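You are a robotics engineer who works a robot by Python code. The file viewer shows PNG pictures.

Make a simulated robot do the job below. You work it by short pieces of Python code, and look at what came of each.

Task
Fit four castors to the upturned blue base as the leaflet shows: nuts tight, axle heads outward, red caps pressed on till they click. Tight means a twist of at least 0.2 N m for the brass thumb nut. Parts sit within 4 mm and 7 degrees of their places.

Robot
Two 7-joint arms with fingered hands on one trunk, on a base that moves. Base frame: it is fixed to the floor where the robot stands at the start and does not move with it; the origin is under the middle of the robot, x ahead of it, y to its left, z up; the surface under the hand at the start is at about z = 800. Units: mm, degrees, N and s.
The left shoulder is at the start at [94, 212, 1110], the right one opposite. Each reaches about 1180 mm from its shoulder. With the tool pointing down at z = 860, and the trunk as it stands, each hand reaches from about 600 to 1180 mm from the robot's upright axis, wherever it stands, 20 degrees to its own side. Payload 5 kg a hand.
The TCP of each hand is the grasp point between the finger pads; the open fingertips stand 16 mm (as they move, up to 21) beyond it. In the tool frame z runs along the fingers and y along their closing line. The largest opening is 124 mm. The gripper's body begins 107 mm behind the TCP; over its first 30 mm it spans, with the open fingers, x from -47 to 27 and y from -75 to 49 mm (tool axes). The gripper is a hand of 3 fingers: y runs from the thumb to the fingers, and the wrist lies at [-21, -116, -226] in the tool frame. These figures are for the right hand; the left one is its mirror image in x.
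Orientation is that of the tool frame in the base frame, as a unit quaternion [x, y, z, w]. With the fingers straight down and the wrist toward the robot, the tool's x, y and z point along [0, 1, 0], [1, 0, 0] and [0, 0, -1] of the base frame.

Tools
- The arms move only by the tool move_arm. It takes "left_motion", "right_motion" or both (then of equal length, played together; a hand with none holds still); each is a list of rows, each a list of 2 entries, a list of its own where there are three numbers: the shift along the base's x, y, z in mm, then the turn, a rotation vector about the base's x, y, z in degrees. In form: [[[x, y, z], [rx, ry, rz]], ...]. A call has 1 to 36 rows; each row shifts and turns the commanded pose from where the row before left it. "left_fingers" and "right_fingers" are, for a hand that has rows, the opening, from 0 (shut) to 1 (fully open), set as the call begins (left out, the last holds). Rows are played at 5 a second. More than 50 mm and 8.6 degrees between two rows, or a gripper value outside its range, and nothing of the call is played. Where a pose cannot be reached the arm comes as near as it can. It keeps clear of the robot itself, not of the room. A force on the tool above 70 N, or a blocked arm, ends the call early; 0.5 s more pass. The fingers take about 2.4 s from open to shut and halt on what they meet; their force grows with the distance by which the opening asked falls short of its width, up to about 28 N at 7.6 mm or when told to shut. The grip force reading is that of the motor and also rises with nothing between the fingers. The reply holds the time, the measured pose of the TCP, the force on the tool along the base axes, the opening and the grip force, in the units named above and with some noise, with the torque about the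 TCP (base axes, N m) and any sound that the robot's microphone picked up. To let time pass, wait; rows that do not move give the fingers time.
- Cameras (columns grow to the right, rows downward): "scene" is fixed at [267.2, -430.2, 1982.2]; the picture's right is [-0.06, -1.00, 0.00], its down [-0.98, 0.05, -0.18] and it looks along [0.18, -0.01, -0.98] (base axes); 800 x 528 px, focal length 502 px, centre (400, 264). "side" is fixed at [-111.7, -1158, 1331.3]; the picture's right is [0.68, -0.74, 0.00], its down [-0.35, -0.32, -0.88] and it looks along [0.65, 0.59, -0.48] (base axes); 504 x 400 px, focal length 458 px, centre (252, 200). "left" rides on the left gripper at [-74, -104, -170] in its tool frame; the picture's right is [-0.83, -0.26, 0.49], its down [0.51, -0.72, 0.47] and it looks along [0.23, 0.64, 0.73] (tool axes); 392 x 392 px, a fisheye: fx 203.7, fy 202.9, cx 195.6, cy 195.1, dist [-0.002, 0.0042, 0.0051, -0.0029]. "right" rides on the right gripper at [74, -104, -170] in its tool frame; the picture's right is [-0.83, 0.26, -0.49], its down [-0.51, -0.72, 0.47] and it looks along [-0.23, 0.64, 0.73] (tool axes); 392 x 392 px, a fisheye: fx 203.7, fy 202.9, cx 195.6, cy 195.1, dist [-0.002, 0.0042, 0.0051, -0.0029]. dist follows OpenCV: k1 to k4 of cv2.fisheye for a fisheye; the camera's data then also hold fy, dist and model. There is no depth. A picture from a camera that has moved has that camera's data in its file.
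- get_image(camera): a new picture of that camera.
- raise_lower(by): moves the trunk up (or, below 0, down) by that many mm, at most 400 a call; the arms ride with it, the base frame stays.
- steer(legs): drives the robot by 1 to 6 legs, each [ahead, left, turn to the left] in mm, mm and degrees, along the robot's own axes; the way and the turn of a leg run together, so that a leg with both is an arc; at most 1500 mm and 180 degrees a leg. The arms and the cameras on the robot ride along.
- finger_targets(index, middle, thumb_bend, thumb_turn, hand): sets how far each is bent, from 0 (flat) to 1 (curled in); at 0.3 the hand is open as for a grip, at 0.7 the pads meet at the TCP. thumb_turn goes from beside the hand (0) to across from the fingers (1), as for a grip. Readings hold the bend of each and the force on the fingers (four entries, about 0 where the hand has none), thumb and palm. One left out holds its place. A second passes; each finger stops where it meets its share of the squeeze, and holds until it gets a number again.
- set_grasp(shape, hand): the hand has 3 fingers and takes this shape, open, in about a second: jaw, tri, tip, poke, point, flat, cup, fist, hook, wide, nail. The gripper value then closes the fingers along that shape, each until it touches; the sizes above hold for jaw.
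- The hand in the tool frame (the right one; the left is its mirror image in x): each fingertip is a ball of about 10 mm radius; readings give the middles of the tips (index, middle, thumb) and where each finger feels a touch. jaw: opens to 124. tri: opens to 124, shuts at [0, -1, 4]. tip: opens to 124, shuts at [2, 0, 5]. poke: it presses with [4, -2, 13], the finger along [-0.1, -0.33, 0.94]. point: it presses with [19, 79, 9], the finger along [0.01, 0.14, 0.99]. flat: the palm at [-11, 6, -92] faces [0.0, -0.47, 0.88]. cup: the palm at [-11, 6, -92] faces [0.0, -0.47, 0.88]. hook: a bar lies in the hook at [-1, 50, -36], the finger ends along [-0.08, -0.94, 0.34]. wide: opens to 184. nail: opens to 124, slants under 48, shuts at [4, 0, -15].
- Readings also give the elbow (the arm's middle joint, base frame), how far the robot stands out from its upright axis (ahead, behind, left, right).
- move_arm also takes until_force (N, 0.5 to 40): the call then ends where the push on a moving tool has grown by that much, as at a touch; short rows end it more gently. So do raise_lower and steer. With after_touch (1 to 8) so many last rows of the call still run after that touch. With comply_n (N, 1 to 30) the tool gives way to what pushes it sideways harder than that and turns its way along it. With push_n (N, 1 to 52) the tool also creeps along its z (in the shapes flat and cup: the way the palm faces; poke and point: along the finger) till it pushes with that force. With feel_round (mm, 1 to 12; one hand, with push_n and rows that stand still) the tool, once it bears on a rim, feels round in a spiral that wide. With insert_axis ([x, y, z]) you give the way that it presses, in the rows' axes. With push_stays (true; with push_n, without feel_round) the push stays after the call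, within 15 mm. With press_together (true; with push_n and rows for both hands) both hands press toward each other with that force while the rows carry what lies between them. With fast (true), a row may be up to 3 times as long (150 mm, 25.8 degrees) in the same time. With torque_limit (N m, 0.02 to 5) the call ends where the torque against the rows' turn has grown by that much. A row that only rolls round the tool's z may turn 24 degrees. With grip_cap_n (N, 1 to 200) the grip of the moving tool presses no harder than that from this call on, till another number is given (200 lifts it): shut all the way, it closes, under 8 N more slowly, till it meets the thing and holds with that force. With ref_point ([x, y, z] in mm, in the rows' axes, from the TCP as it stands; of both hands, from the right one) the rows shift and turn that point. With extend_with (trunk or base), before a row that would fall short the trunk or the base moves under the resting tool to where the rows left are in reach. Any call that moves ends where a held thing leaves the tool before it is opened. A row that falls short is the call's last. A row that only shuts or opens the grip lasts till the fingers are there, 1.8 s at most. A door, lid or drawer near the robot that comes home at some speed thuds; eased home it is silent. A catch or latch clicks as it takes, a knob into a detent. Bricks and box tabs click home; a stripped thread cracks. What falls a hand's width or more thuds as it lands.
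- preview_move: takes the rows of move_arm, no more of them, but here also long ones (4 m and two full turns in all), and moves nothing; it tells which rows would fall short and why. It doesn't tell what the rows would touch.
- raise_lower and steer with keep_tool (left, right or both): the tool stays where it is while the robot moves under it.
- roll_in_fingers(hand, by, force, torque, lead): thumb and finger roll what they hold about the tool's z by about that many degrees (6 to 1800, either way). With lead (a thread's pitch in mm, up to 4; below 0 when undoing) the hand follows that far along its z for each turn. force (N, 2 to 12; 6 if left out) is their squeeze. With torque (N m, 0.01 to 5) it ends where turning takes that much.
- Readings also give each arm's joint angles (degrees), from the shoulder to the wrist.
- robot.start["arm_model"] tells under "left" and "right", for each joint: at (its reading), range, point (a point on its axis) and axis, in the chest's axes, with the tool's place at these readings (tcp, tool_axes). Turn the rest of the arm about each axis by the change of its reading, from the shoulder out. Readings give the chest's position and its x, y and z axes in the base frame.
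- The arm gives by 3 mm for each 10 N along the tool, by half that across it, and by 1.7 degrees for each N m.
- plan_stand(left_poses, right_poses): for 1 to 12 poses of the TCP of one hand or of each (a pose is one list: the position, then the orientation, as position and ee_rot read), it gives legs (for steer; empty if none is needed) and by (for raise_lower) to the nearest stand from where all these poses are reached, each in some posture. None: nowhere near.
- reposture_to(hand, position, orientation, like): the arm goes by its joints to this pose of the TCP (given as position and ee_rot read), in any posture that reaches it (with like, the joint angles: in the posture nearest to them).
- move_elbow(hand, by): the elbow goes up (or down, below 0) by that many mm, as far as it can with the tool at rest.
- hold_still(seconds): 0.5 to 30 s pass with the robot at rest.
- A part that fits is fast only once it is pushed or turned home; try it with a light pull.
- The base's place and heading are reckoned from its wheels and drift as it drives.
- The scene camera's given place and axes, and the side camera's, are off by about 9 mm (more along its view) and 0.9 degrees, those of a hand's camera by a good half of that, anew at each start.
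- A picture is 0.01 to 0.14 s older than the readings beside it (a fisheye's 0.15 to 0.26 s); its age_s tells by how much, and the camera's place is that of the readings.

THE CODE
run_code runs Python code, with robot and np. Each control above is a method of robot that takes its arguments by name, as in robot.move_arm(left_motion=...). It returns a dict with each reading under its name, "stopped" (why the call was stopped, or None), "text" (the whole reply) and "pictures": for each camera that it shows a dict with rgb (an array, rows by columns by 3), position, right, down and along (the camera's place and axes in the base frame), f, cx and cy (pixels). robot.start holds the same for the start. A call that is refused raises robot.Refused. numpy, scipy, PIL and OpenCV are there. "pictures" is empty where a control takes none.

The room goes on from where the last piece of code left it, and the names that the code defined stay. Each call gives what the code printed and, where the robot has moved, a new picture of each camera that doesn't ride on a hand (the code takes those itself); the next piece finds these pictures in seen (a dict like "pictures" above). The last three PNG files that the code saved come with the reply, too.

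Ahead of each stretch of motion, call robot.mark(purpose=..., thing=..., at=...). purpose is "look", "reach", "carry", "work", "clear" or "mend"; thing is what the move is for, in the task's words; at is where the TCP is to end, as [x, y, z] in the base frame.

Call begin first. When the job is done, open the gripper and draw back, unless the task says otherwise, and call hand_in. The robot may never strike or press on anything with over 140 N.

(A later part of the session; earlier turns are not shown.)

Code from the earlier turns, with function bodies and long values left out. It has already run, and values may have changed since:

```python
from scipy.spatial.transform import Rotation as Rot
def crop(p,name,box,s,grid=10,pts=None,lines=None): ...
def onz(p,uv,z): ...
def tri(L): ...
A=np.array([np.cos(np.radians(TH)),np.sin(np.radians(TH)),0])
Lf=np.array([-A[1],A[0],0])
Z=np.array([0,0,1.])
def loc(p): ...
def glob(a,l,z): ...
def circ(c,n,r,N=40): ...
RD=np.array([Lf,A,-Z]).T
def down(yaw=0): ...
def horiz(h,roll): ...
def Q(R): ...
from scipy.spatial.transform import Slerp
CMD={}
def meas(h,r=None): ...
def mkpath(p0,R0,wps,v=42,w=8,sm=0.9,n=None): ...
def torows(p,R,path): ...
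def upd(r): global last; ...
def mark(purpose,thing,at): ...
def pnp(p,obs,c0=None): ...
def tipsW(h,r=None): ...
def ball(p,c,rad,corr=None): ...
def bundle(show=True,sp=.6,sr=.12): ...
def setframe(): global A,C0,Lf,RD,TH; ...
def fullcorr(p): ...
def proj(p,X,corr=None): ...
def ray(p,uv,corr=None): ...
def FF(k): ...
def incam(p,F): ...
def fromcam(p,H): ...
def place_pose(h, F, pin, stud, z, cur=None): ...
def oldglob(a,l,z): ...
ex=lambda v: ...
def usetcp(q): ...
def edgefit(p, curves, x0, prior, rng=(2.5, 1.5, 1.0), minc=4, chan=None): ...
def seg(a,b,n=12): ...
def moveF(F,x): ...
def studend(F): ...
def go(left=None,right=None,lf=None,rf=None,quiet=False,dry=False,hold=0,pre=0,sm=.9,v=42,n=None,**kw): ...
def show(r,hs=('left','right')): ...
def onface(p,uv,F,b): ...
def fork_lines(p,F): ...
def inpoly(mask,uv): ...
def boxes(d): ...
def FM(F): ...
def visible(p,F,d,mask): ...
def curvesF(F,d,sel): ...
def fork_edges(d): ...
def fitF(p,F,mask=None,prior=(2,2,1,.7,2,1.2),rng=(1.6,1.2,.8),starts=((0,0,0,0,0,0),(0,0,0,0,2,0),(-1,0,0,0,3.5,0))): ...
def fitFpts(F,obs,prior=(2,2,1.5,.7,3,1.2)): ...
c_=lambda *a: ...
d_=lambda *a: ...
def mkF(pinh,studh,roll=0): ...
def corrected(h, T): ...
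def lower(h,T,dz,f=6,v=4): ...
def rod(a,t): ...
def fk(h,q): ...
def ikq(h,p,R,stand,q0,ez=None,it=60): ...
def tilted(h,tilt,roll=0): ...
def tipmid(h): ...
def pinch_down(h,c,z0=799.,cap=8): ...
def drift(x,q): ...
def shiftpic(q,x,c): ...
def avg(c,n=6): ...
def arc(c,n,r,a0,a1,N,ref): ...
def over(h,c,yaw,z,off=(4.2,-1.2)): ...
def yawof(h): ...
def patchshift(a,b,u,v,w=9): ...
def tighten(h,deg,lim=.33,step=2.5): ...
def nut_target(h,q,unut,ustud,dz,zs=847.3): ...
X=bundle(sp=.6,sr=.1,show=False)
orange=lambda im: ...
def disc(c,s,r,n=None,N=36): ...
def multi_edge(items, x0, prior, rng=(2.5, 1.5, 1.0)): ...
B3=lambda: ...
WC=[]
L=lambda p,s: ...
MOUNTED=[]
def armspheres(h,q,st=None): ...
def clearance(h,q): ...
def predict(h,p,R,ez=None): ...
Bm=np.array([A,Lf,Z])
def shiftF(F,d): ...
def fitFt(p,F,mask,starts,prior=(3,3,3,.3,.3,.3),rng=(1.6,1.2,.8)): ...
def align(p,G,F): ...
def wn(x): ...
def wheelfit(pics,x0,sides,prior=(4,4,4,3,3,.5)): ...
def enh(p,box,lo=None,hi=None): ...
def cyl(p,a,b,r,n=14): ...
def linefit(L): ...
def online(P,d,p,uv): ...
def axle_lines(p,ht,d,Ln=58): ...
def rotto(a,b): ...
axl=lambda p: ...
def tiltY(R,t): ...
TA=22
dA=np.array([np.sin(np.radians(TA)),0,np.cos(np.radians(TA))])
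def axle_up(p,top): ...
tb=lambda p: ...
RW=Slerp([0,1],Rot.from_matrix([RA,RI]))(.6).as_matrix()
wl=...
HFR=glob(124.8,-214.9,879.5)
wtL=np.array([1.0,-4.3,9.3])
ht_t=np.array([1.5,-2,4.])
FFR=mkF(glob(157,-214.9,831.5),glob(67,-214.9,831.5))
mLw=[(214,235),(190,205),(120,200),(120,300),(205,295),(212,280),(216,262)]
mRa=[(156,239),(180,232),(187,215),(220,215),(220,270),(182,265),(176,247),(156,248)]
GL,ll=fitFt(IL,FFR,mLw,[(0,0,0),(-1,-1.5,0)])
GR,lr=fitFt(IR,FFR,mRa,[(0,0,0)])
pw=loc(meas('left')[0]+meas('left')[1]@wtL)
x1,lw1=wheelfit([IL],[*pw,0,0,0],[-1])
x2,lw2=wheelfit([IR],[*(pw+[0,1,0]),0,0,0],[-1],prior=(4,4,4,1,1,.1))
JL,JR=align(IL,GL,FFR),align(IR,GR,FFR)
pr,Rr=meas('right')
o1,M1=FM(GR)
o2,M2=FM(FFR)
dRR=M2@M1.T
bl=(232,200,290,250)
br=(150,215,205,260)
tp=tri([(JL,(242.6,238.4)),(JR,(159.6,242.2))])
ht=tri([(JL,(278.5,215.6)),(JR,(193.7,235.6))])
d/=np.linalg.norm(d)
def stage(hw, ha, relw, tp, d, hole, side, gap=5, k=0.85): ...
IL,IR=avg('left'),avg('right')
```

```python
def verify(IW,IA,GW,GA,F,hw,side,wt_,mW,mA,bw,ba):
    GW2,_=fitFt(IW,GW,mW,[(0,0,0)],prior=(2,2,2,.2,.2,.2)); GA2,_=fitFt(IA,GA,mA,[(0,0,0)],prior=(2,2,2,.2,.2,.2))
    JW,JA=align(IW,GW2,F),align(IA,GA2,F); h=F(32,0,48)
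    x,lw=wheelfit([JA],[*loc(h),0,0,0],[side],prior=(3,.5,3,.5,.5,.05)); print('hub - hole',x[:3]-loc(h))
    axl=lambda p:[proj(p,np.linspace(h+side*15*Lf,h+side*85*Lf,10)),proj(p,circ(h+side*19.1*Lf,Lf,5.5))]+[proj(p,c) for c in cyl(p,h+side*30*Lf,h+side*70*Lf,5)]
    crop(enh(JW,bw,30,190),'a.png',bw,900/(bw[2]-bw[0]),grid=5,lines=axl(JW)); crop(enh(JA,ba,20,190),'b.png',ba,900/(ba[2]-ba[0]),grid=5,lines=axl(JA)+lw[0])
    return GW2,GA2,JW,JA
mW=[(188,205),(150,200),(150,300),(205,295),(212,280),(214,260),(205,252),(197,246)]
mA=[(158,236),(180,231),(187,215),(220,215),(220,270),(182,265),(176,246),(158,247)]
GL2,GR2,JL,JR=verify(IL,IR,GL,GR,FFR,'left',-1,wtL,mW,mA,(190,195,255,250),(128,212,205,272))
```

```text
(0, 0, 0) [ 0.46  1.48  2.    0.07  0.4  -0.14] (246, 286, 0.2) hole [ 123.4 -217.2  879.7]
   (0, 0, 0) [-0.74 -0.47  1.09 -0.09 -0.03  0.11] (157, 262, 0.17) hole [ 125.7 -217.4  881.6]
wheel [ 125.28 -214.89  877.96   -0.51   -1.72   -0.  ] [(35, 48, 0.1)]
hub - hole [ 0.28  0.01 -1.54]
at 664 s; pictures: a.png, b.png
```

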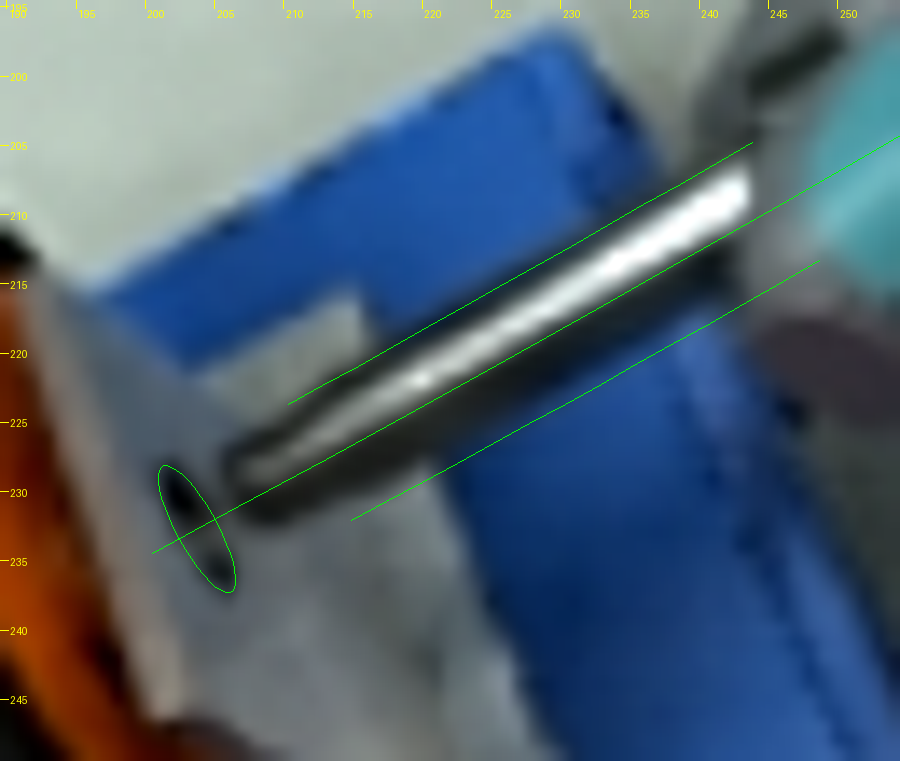

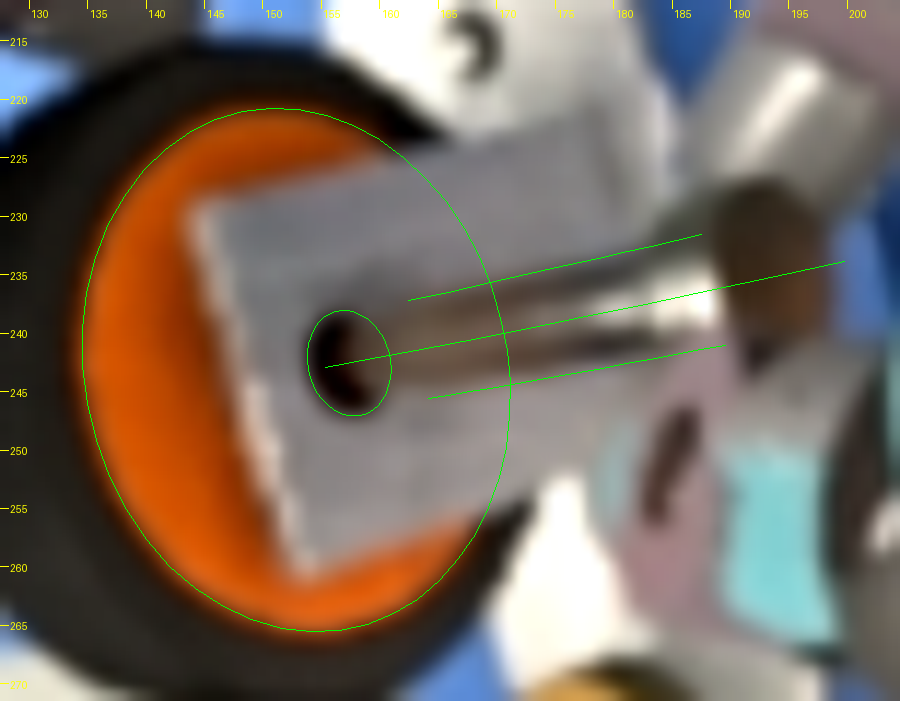

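```python
pc,Rc=CMD['right']; p0=meas('right')[0]; pw_,Rw_=CMD['left']
mark('work','axle through far-right fork and wheel',p0+43*Lf)
r=go(right=[(pc+Bm.T@np.array([-.2,2,-1.2]),Rc,2),(pc+Bm.T@np.array([-.2,44,-1.2]),Rc,4)],left=[(pw_+1.0*Z,Rw_,1),(pw_+1.0*Z+.01*A,Rw_,.001)],sm=0,hold=1,until_force=7)
print('moved',Bm@(meas('right')[0]-p0))
IL,IR=avg('left'),avg('right')
crop(IL,'a.png',(160,180,270,290),8); crop(IR,'b.png',(130,180,240,290),8)
```

```text
t 667.1  {}
left loc [ 129.1 -219.7  890.7] err [ 0.1 -2.5 -0.1] [ 0.2 -0.1 -0.2] F [-0.   0.1 -1.2] M [0.02 0.02 0.02] w 64.9 gf 16.1
   q [123, 11, -86, 85, 52, -83, 75] elb [-141.  216. 1094.] tips [[0.9, 38.4, 5.2], [12.9, -2.3, -71.7], [-0.4, -48.7, 4.1]] ff [14.9, 0.0, 0.0, 0.1, 14.3, 0.0] touch [[-0.3, 33.1, 5.3], None, [0.4, -40.4, 5.3]]
right loc [ 127.1 -253.5  875.8] err [ 2.2 -2.  -0.6] [ 0.2  0.2 -0.3] F [ 0.4 -3.   1. ] M [-0.03 -0.01 -0.03] w 12.1 gf 15.9
   q [120, 56, -96, 83, 135, -49, 56] elb [-322. -637. 1077.] tips [[3.9, 13.3, 5.6], [-12.4, -3.3, -71.6], [-0.7, -17.6, 2.9]] ff [16.5, 0.1, 0.0, 0.1, 14.7, 0.0] touch [[4.6, 7.8, 5.7], None, [0.6, -11.0, 2.8]]
moved [ 0.6 41.3 -2.6]
at 667 s; pictures: scene, side, a.png, b.png
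```

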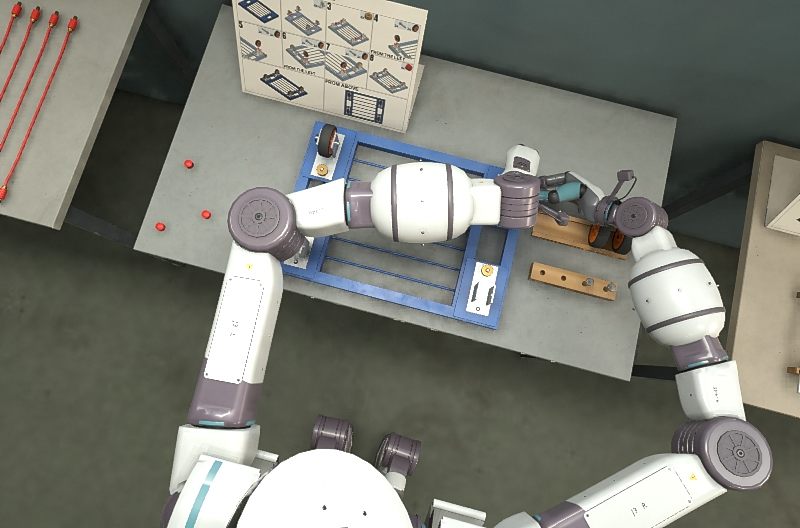

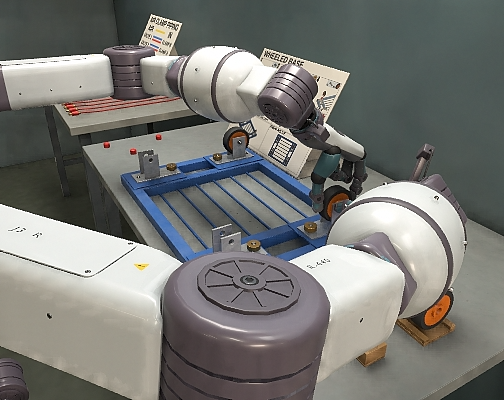

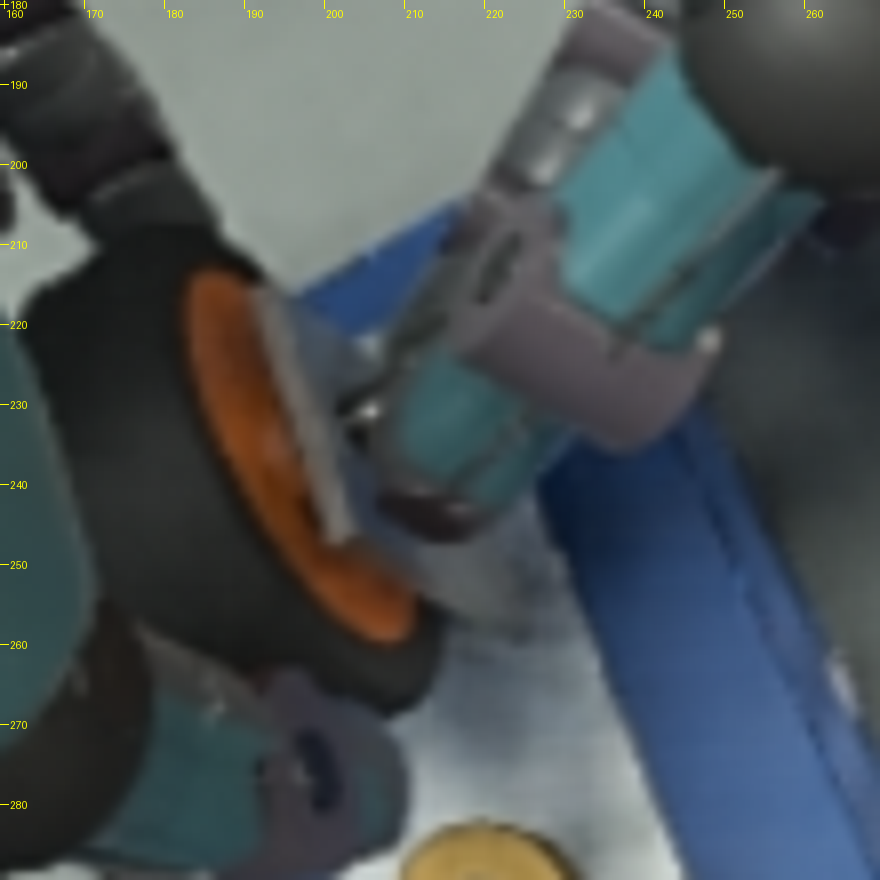

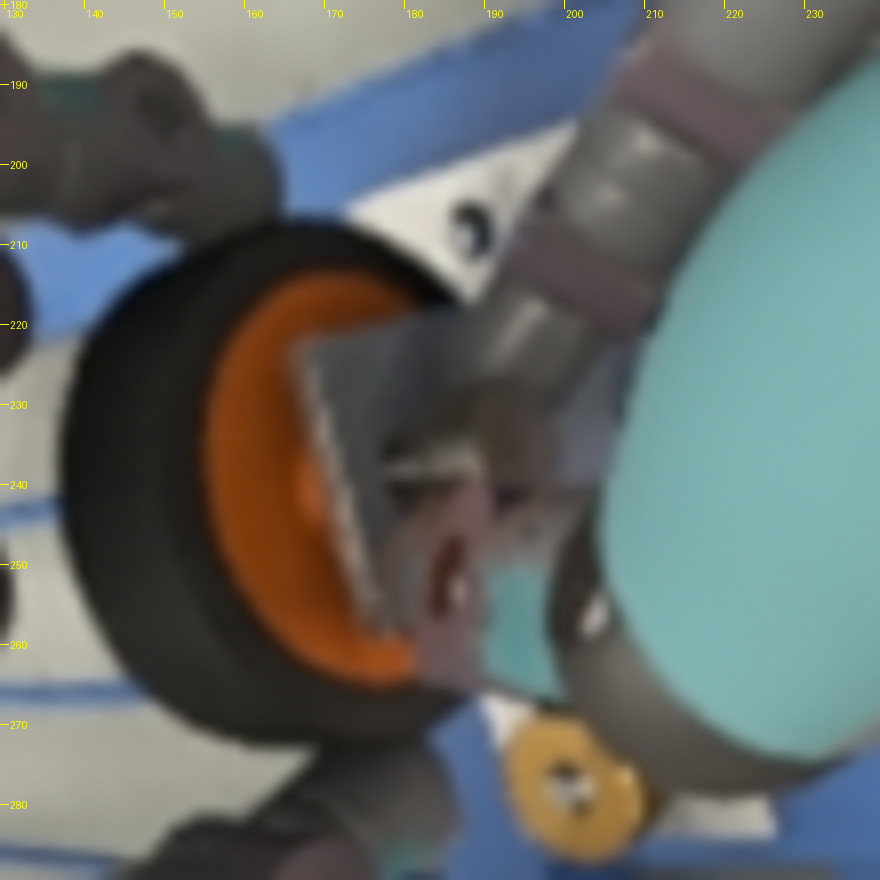

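```python
def pushhome(h,side,op=.2,back=18,off=np.zeros(3)):
    pc,Rc=CMD[h]; f={'lf' if h=='left' else 'rf':op}; s=side*Lf
    go(**{h:[(pc+1.5*s,Rc,1.5),(pc+back*s+off,Rc,10)]},pre=1,sm=0,quiet=True,**f)
    f={k:0 for k in f}; r=go(**{h:[CMD[h]]},hold=2,sm=0,**f)
    if r[h+'_gripper_width']>3: print('not shut'); return r
    pc,Rc=CMD[h]; p0=meas(h)[0]
    r=go(**{h:[(pc-24*s,Rc,3)]},sm=0,until_force=7,quiet=True); show(r); print('moved',Bm@(meas(h)[0]-p0)); return r
mark('work','push far-right axle head home',meas('right')[0]-3*Lf)
r=pushhome('right',-1)
IL,IR=avg('left'),avg('right')
crop(IL,'a.png',(160,180,270,290),8); crop(IR,'b.png',(130,180,240,290),8)
```

```text
t 671.5  {}
right loc [ 126.3 -270.6  876.8] err [ 1.4 -1.   0.4] [ 0.2  0.2 -0.3] F [-0.1  0.   0.2] M [0.02 0.02 0.  ] w 0.0 gf 16.0
   q [120, 57, -95, 82, 136, -50, 54] elb [-326. -641. 1078.] tips [[3.7, 5.8, 4.2], [-12.8, -4.5, -63.8], [-1.7, -7.5, 2.8]]
t 673.8 STOP stopped in row 9 (right hand): the force on the tool changed by as much as was asked; the commanded pose now lies on the row's line, as far along as t {}
left loc [ 129.1 -219.3  890.7] err [ 0.1 -2.1 -0.1] [ 0.2 -0.3 -0. ] F [-0.2  0.  -1.1] M [ 0.01 -0.03 -0.01] w 66.0 gf 16.6
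   q [123, 10, -87, 85, 52, -83, 76] elb [-143.  218. 1099.] tips [[0.9, 38.4, 5.2], [12.9, -2.3, -71.7], [-0.4, -48.7, 4.1]] ff [14.5, 0.0, 0.0, 0.1, 13.8, 0.0] touch [[-0.4, 32.8, 6.4], None, [0.1, -40.9, 5.0]]
right loc [ 127.2 -257.4  876.6] err [0. 0. 0.] [0. 0. 0.] F [-0.1 -2.6 -0.1] M [ 0.01 -0.02 -0.04] w 0.0 gf 16.1
   q [119, 56, -95, 82, 135, -49, 55] elb [-319. -638. 1077.] tips [[3.7, 5.8, 4.2], [-11.6, -2.9, -71.3], [-1.7, -7.5, 2.8]]
moved [ 0.87 13.21 -0.2 ]
at 674 s; pictures: scene, side, a.png, b.png
```

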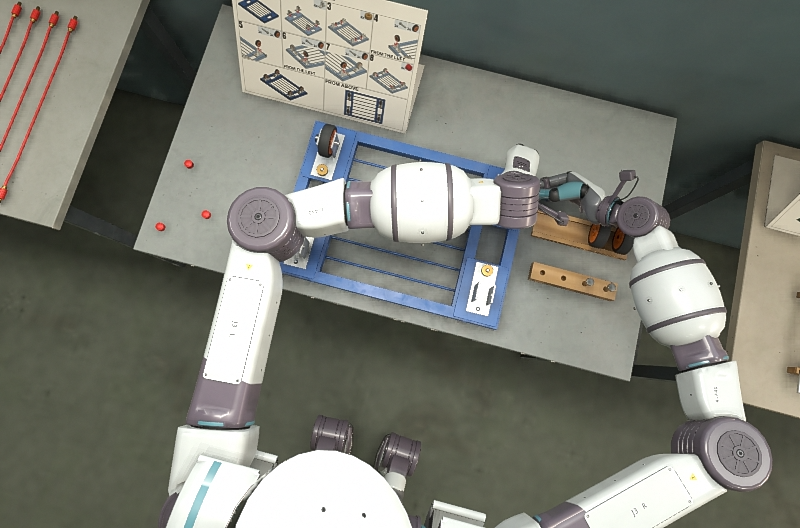

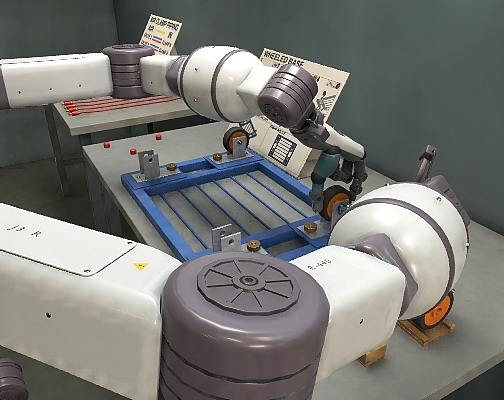

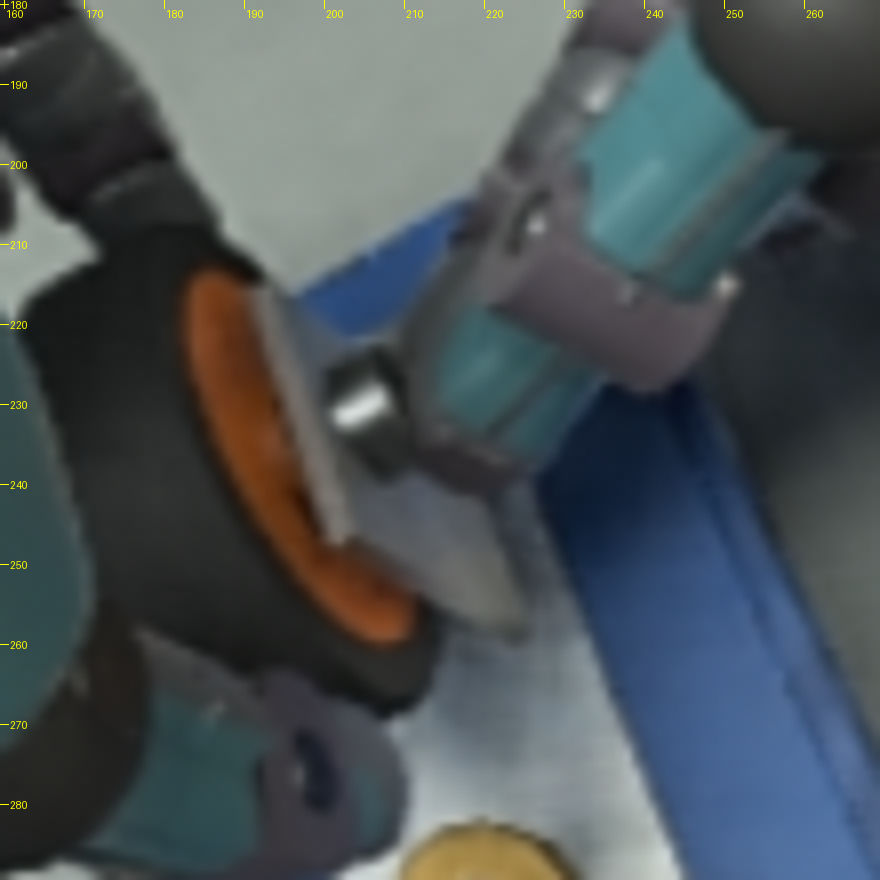

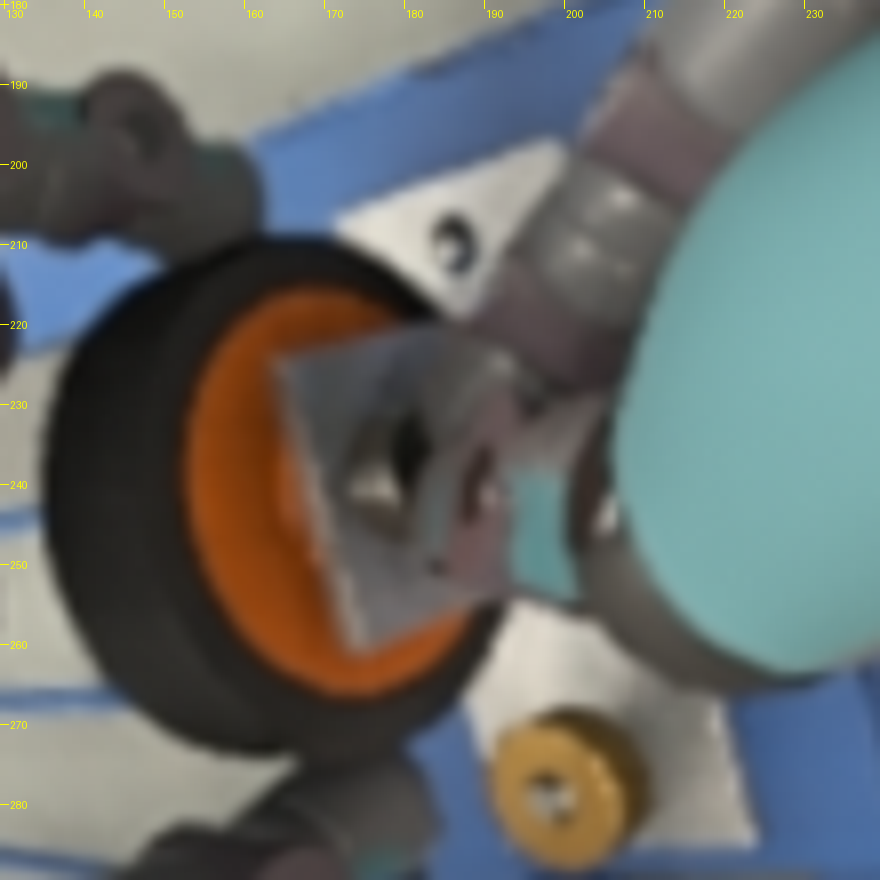

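```python
MOUNTED.append('FR')
for t in (22,0):
  for yw in(-70,-55,-40,-20):
    print('pick',t,yw,predict('left',X['ax3'],tiltY(down(yw),t),1095))
for t in (22,0):
  for roll in(35,45,60,75):
    Rr_=tiltY(horiz('left',roll),t)
    print('NL',t,roll,predict('left',glob(-125,295,879.5),Rr_,1050))
for roll in(35,45,60,75):
    Rr_=tiltY(horiz('right',roll),-22)
    for ez in (1150,1000): print('NR',roll,predict('right',glob(-125,-295,879.5),Rr_,ez))
for i in(2,3): print('right wheel',i,predict('right',WC[i]+9*Z,RD,1120),'left',predict('left',WC[i]+9*Z,RD,1095))
for ez in(1150,1050): print('right at NL',predict('right',glob(-121,215,888),RD,ez),'\nleft at NR',predict('left',glob(-121,-215,888),RD,ez))
```

```text
pick 22 -70 (0, [123.0, -5.0, -92.0, 88.0, 52.0, -63.0, 26.0], [-144.0, 85.0, 1093.0], [(113, 'NR', 6), (118, 'NR', 7), (129, 'NR', 5)])
pick 22 -55 (0, [123.0, -9.0, -92.0, 87.0, 48.0, -73.0, 40.0], [-150.0, 56.0, 1092.0], [(112, 'NR', 6), (119, 'NR', 7), (122, 'NR', 5)])
pick 22 -40 (0, [122.0, -13.0, -92.0, 83.0, 46.0, -83.0, 51.0], [-159.0, 23.0, 1091.0], [(113, 'NR', 6), (120, 'NR', 5), (126, 'NR', 7)])
pick 22 -20 (0, [124.0, -19.0, -94.0, 75.0, 49.0, -94.0, 66.0], [-175.0, -24.0, 1105.0], [(126, 'NR', 6), (128, 'NR', 5), (147, 'NR', 7)])
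pick 0 -70 (0, [123.0, -3.0, -91.0, 81.0, 78.0, -53.0, 17.0], [-141.0, 106.0, 1094.0], [(123, 'NR', 6), (126, 'NR', 7), (142, 'NR', 5)])
pick 0 -55 (0, [123.0, -3.0, -91.0, 84.0, 66.0, -58.0, 39.0], [-142.0, 102.0, 1094.0], [(121, 'NR', 6), (125, 'NR', 7), (139, 'NR', 5)])
pick 0 -40 (0, [123.0, -5.0, -91.0, 86.0, 58.0, -66.0, 57.0], [-144.0, 88.0, 1094.0], [(118, 'NR', 6), (125, 'NR', 7), (134, 'NR', 5)])
pick 0 -20 (0, [123.0, -8.0, -91.0, 85.0, 52.0, -79.0, 77.0], [-150.0, 58.0, 1093.0], [(117, 'NR', 6), (125, 'NR', 7), (127, 'NR', 5)])
NL 22 35 (0, [93.0, 91.0, -73.0, 113.0, 137.0, -45.0, 37.0], [-592.0, 642.0, 1109.0], [(132, 'table', 9), (154, 'table', 8), (162, 'table', 7)])
NL 22 45 (0, [82.0, 89.0, -60.0, 110.0, 134.0, -54.0, 48.0], [-575.0, 640.0, 1098.0], [(140, 'table', 9), (158, 'table', 7), (158, 'table', 8)])
NL 22 60 (0, [78.0, 84.0, -52.0, 106.0, 130.0, -67.0, 63.0], [-548.0, 635.0, 1070.0], [(145, 'table', 9), (147, 'table', 7), (154, 'table', 6)])
NL 22 75 (0, [84.0, 80.0, -57.0, 101.0, 131.0, -79.0, 74.0], [-518.0, 628.0, 1053.0], [(136, 'table', 7), (137, 'table', 6), (141, 'table', 9)])
NL 0 35 (0, [145.0, 96.0, -133.0, 115.0, 161.0, -34.0, 24.0], [-629.0, 641.0, 1083.0], [(62, 'table', 9), (105, 'table', 8), (136, 'table', 7)])
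NL 0 45 (0, [143.0, 95.0, -129.0, 115.0, 151.0, -38.0, 42.0], [-624.0, 642.0, 1088.0], [(79, 'table', 9), (116, 'table', 8), (141, 'table', 7)])
NL 0 60 (0, [98.0, 92.0, -82.0, 113.0, 147.0, -45.0, 60.0], [-603.0, 642.0, 1111.0], [(102, 'table', 9), (132, 'table', 8), (151, 'table', 7)])
NL 0 75 (0, [78.0, 90.0, -60.0, 111.0, 141.0, -55.0, 78.0], [-585.0, 641.0, 1104.0], [(119, 'table', 9), (141, 'table', 8), (150, 'table', 7)])
NR 35 (0, [143.0, 86.0, -125.0, 121.0, 128.0, -35.0, 51.0], [-548.0, -736.0, 1114.0], [(132, 'table', 9), (138, 'axles', 9), (154, 'table', 8)])
NR 35 (0, [79.0, 86.0, -57.0, 121.0, 122.0, -38.0, 55.0], [-556.0, -736.0, 1080.0], [(132, 'table', 9), (138, 'axles', 9), (149, 'table', 8)])
NR 45 (0, [144.0, 83.0, -125.0, 119.0, 130.0, -42.0, 58.0], [-528.0, -732.0, 1122.0], [(131, 'axles', 9), (140, 'table', 9), (161, 'table', 8)])
NR 45 (0, [72.0, 83.0, -47.0, 119.0, 120.0, -49.0, 65.0], [-543.0, -732.0, 1058.0], [(131, 'axles', 9), (140, 'table', 9), (144, 'table', 7)])
NR 60 (0, [144.0, 79.0, -124.0, 114.0, 135.0, -52.0, 66.0], [-496.0, -725.0, 1132.0], [(118, 'axles', 9), (145, 'table', 9), (164, 'table', 7)])
NR 60 (0, [71.0, 77.0, -42.0, 114.0, 120.0, -64.0, 77.0], [-517.0, -722.0, 1024.0], [(118, 'axles', 9), (132, 'table', 7), (133, 'table', 6)])
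NR 75 (0, [142.0, 75.0, -123.0, 110.0, 140.0, -61.0, 73.0], [-464.0, -715.0, 1139.0], [(103, 'axles', 9), (140, 'w3', 9), (141, 'table', 9)])
NR 75 (0, [77.0, 73.0, -47.0, 110.0, 124.0, -75.0, 86.0], [-488.0, -711.0, 1009.0], [(103, 'axles', 9), (118, 'table', 6), (123, 'table', 7)])
right wheel 2 (0, [128.0, 69.0, -99.0, 104.0, 65.0, -55.0, 44.0], [-408.0, -693.0, 1120.0], [(159, 'w2', 9), (160, 'w3', 9), (166, 'axles', 9)]) left (0, [122.0, -17.0, -91.0, 59.0, 52.0, -80.0, 80.0], [-170.0, -9.0, 1092.0], [(115, 'NR', 6), (120, 'NR', 5), (133, 'NR', 7)])
right wheel 3 (0, [129.0, 72.0, -100.0, 100.0, 69.0, -53.0, 36.0], [-432.0, -704.0, 1120.0], [(160, 'w3', 9), (167, 'axles', 9), (170, 'w2', 9)]) left (53, [122.0, -23.0, -91.0, 46.0, 52.0, -78.0, 76.0], [-191.0, -56.0, 1090.0], [(120, 'NR', 5), (123, 'NR', 6), (141, 'NR', 4)])
right at NL (0, [132.0, 1.0, -96.0, 109.0, 60.0, -94.0, 109.0], [-141.0, -235.0, 1173.0], [(188, 'NL', 9), (204, 'NL', 8), (209, 'NL', 7)]) 
left at NR (0, [132.0, 13.0, -96.0, 120.0, 59.0, -94.0, 108.0], [-147.0, 236.0, 1171.0], [(188, 'NR', 9), (204, 'NR', 8), (207, 'NL', 2)])
right at NL (0, [125.0, 2.0, -90.0, 109.0, 54.0, -101.0, 104.0], [-137.0, -238.0, 1112.0], [(148, 'NR', 2), (173, 'NR', 3), (188, 'NL', 9)]) 
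left at NR (0, [124.0, 13.0, -89.0, 120.0, 54.0, -101.0, 103.0], [-144.0, 239.0, 1109.0], [(145, 'NL', 2), (171, 'NL', 3), (188, 'NR', 9)])
at 674 s; pictures: none, as the robot has not moved
```

```python
mark('clear','far-right wheel',glob(129,-219,955))
r=upd(robot.finger_targets(index=.43,thumb_bend=.39,hand='left')); show(r,('left',))
pl,Rl=CMD['left']; CMD['right']=meas('right'); pr,Rr=CMD['right']
r=go(left=[(pl+62*Z,Rl,20)],right=[(pr-25*Lf+6*Z,Rr,14),(pr-70*Lf+55*Z,Rr,28)],sm=0,quiet=True)
RAl=tiltY(down(-45),TA); dAl=dA*np.array([-1,1,1]); print(RAl.T@(-Z),dAl)
TAX=X['ax3']+1*Z-3.5*Z-RAl@np.array([-.85,0,4]); print(loc(TAX))
mark('reach','axle 3',TAX)
r=go(left=[(glob(100,-250,965),Rl,14),(glob(-25,-425,940),RAl),(TAX+35*Z,RAl,20)],right=[(glob(120,-450,965),RW),(glob(110,-650,965),RD)],lf=.27,rf=.78,hold=2)
IL=avg('left'); IR=avg('right')
crop(IL,'b.png',(130,150,310,330),5.5,lines=sum([axle_up(IL,X[k]) for k in('ax3','ax4')],[]))
crop(IR,'a.png',(0,100,260,392),3.5,lines=sum([axle_up(IR,X[k]) for k in('ax3','ax4')],[]))
```

```text
t 675.3  {}
left loc [ 129.  -219.9  890.6] err [ 0.  -2.7 -0.2] [ 0.2 -0.1 -0. ] F [ 0.3 -0.  -0.5] M [-0.02  0.03  0.  ] w 95.6 gf 0.0
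   q [123, 10, -87, 85, 52, -83, 76] elb [-143.  218. 1099.] tips [[-7.5, 51.5, 4.9], [12.9, -2.3, -71.7], [3.4, -58.5, 3.0]]
[-0.37  0.    0.93] [-0.37  0.    0.93]
[ -35.86 -444.94  859.37]
t 680.7  {}
left loc [ -35.5 -445.   892.1] err [ 0.4 -0.1 -2.3] [ 0.  -0.3 -0.1] F [0.5 0.1 0.1] M [-0.04  0.02 -0.03] w 31.1 gf 0.2
   q [127, -12, -92, 84, 50, -79, 48] elb [-156.   34. 1128.] tips [[-1.2, 26.2, 5.0], [12.7, -4.7, -57.5], [-0.2, -27.7, 3.6]]
right loc [ 109.5 -648.2  964.9] err [-0.5  1.8 -0.1] [-0.4  0.3  0.4] F [ 0.2  0.  -0.1] M [-0.02 -0.01  0.01] w 98.6 gf 0.1
   q [139, 73, -100, 82, 87, -58, 10] elb [-443. -702. 1152.] tips [[-0.1, 56.9, 5.4], [-12.1, -3.9, -56.8], [0.1, -58.7, 4.6]]
at 681 s; pictures: scene, side, b.png, a.png
```

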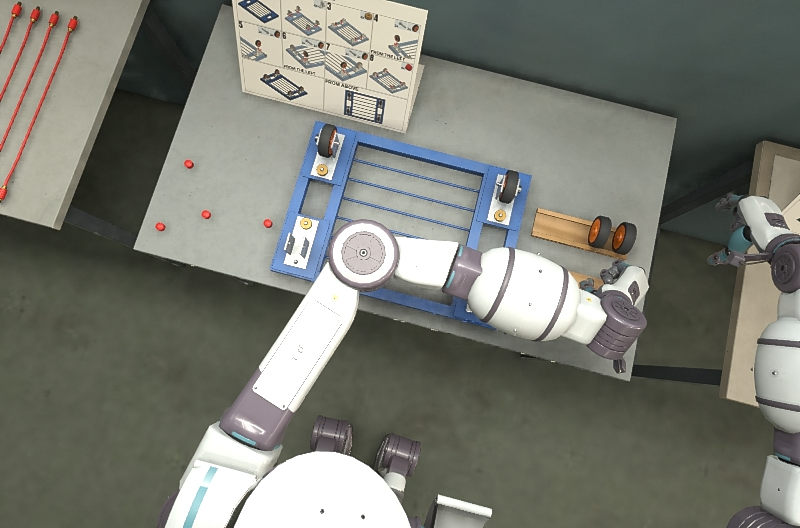

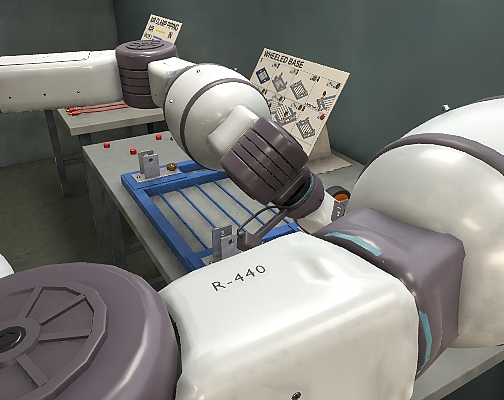

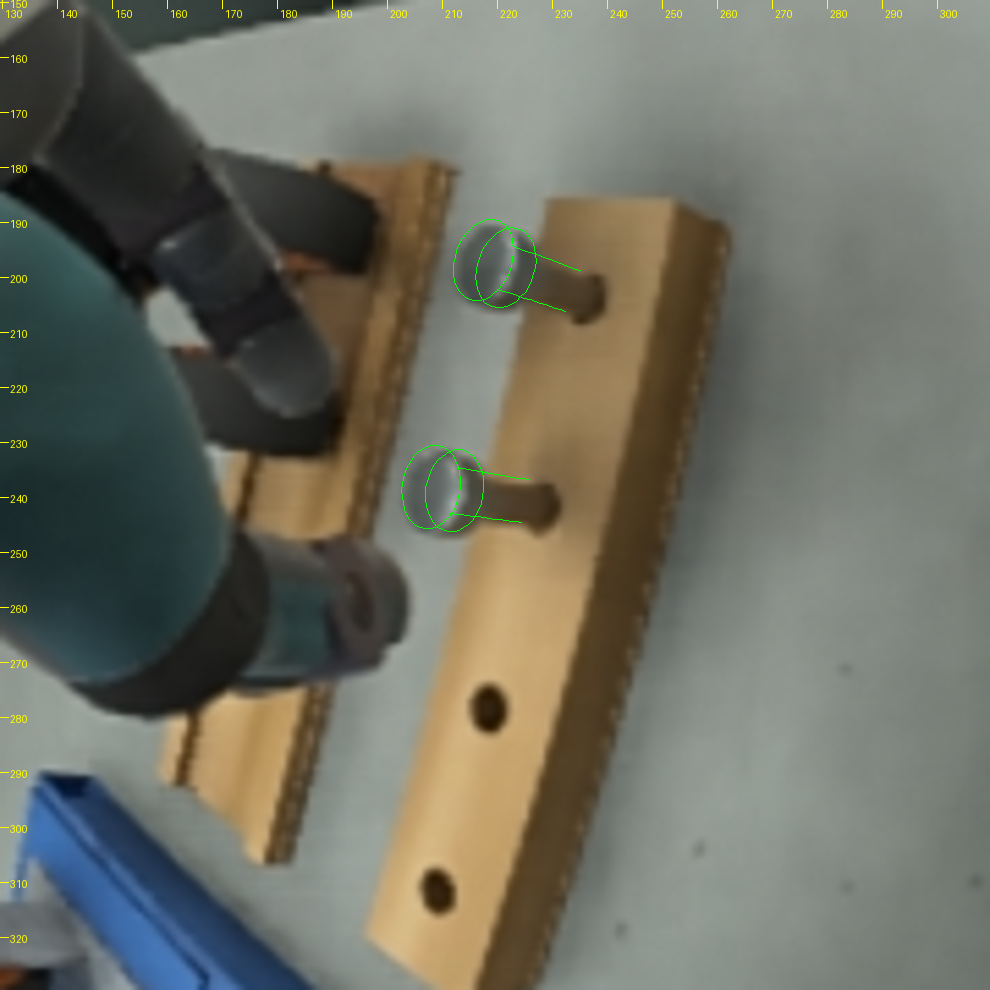

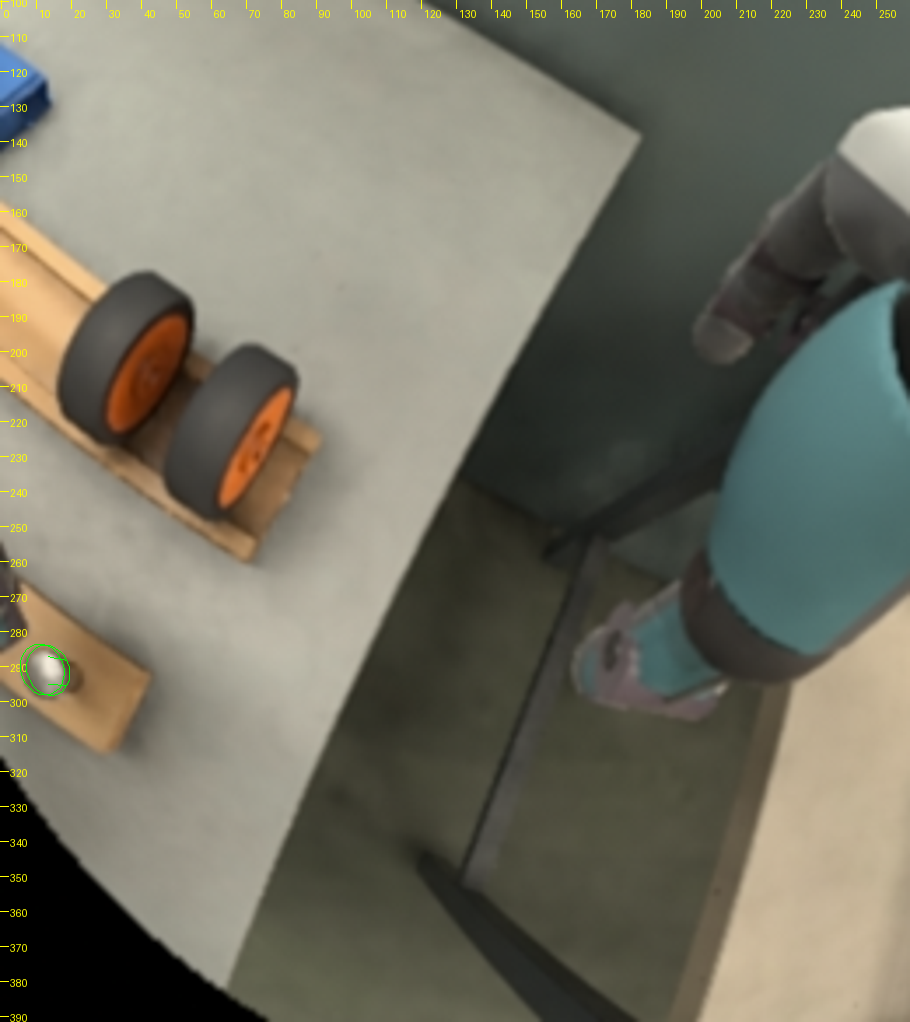

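```python
top=onz(IL,(208.0,238.6),858); print(loc(top))
TAX=top-3.5*Z-RAl@np.array([-.85,0,4]); cp=TAX+1.8*Z
r=go(left=[(cp+15*Z,RAl,12),(cp,RAl,6)],hold=1,sm=0)
r=go(left=[CMD['left']],lf=0,hold=4,sm=0,grip_cap_n=16)
IL=avg('left'); crop(IL,'c.png',(160,200,230,270),12,lines=axle_up(IL,top))
```

```text
[ -36.19 -443.95  858.  ]
t 682.0  {}
left loc [ -36.2 -446.5  858.9] err [ 0.5 -2.1 -1.4] [ 0.  -0.3 -0.1] F [-0.5 -0.9 -0.3] M [ 0.01 -0.01  0.  ] w 31.1 gf 0.1
   q [122, -12, -92, 84, 46, -80, 47] elb [-159.   33. 1089.] tips [[-1.2, 26.2, 5.0], [12.7, -4.7, -57.5], [-0.2, -27.7, 3.6]]
t 684.2  {}
left loc [ -35.9 -446.7  858.9] err [ 0.8 -2.3 -1.4] [ 0.  -0.3 -0.1] F [ 0.2 -0.2  0.2] M [-0.04 -0.04 -0.02] w 11.8 gf 16.0
   q [122, -12, -92, 84, 46, -80, 47] elb [-159.   33. 1089.] tips [[-2.7, 14.2, 4.7], [12.3, -4.2, -70.5], [1.2, -18.1, 2.4]] ff [16.2, 0.0, 0.1, 0.0, 15.6, 0.0] touch [[-1.7, 6.8, 5.4], None, [0.2, -10.1, 3.2]]
at 684 s; pictures: scene, side, c.png
```

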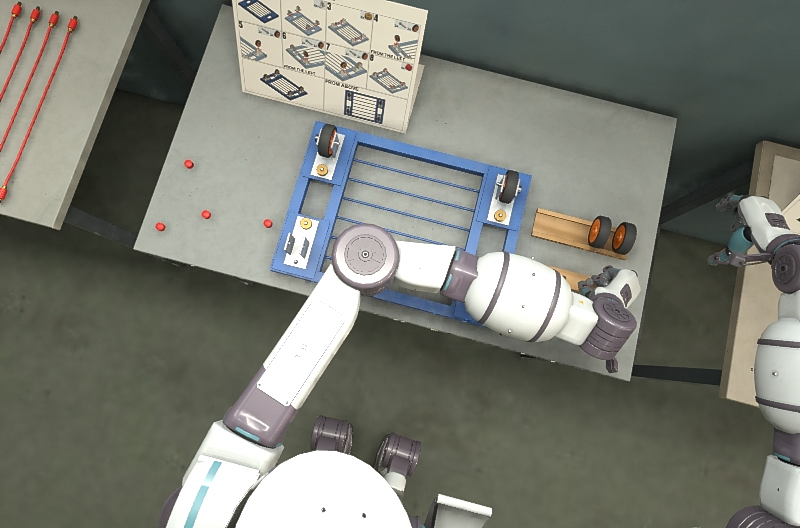

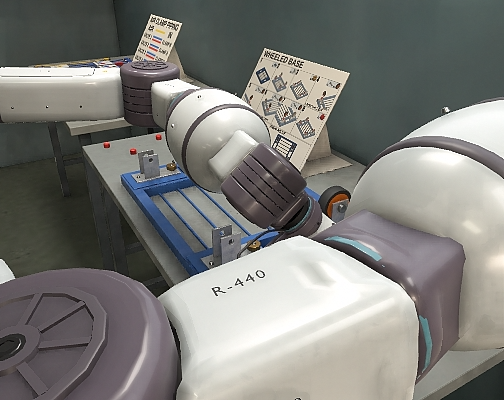

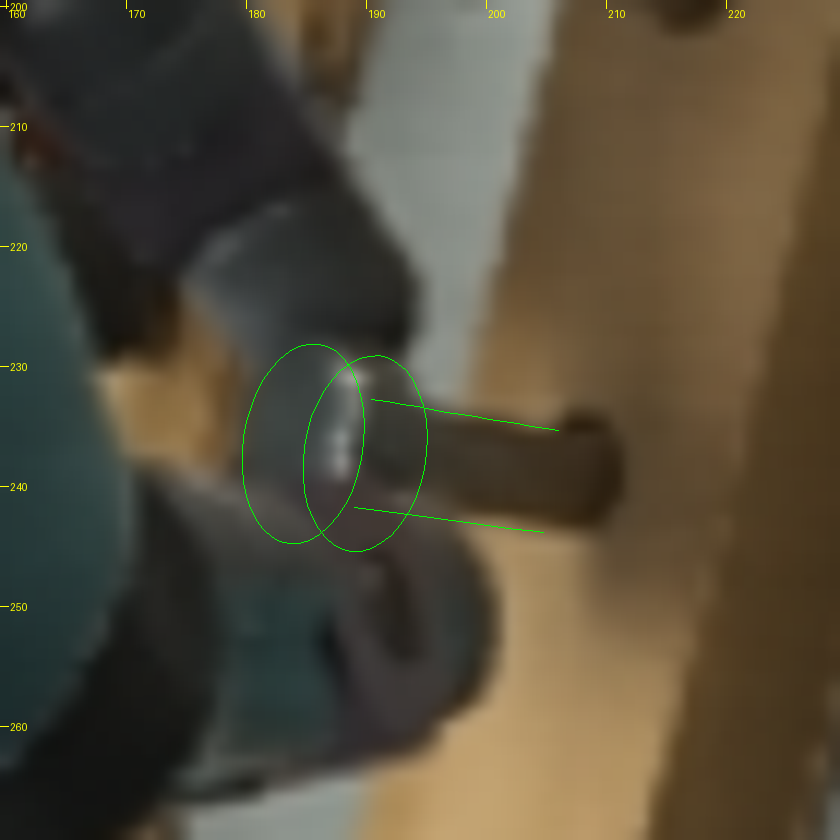

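```python
HNL=glob(-124.9,215.5,879.5); RIl=tiltY(horiz('left',65),TA); htl=np.array([-1,-2,4.])
TAl=HNL+(19.1+22)*Lf-RIl@(htl+50.5*dAl); print(loc(TAl))
mark('carry','axle 3 to the near-left fork',TAl)
pc,Rc=CMD['left']
r=go(left=[(pc+32*Z,Rc,8)],sm=0,until_force=6)
if not r['stopped']:
    S_=Slerp([0,1],Rot.from_matrix([Rc,RIl])); f=lambda t:S_(t).as_matrix()
    TW=WC[3]+Bm.T@np.array([3.5,0,10])
    L_=[(pc+100*Z,Rc,25),(glob(-40,-250,985),f(.15)),(glob(-90,150,985),f(.65)),(glob(-122,335,935),RIl),(TAl,RIl,18)]
    R_=[(glob(110,-650,965)+.01*Z,RD,.001),(glob(95,-520,950),RD,14),(TW+60*Z,RD,6)]
    if go(left=L_,right=R_,dry=True):
        r=go(left=L_,right=R_,hold=2)
        IL=avg('left'); IR=avg('right')
        FNL=mkF(glob(-157,215.5,831.5),glob(-67,215.5,831.5))
        crop(IR,'a.png',(90,150,290,330),5,lines=sum([wl(IR,WC[i]) for i in(2,3)],[])); crop(IL,'b.png',(150,160,300,310),6.5,lines=fork_lines(IL,FNL))
```

```text
[-123.54  311.18  877.93]
t 685.8  {}
left loc [ -36.5 -446.3  890.8] err [ 0.1 -1.9 -1.5] [ 0.  -0.3 -0.1] F [ 0.4 -0.5 -0.4] M [-0.   -0.02  0.01] w 12.2 gf 16.2
   q [124, -12, -90, 84, 47, -82, 46] elb [-155.   37. 1104.] tips [[-2.7, 14.2, 4.7], [13.5, -2.7, -71.1], [-0.1, -18.4, 3.0]] ff [15.6, 0.0, 0.0, 0.0, 15.6, 0.0] touch [[-2.7, 7.0, 4.5], None, [-0.1, -10.0, 2.8]]
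29 rows; ['every row is in reach']
t 692.3  {}
left loc [-124.   308.2  877. ] err [-0.5 -2.9 -0.9] [ 0.5 -0.  -0.4] F [-0.2 -0.2 -0.4] M [ 0.    0.   -0.05] w 12.3 gf 16.5
   q [85, 83, -59, 103, 131, -72, 65] elb [-540.  636. 1070.] tips [[-2.7, 14.2, 4.7], [12.8, -1.9, -71.3], [-0.1, -18.4, 3.0]] ff [15.5, 0.0, 0.0, 0.0, 15.2, 0.0] touch [[-1.9, 7.4, 5.2], None, [-0.4, -9.8, 2.7]]
right loc [  90.5 -506.8  912.5] err [-1.5  0.4  0.6] [-0.2  0.1  0.3] F [-0.1 -0.2 -0. ] M [-0.01 -0.   -0.03] w 98.6 gf 0.1
   q [137, 71, -102, 99, 74, -57, 33] elb [-433. -700. 1143.] tips [[-0.1, 56.9, 5.4], [-12.1, -3.9, -56.8], [0.1, -58.7, 4.6]]
at 692 s; pictures: scene, side, a.png, b.png
```

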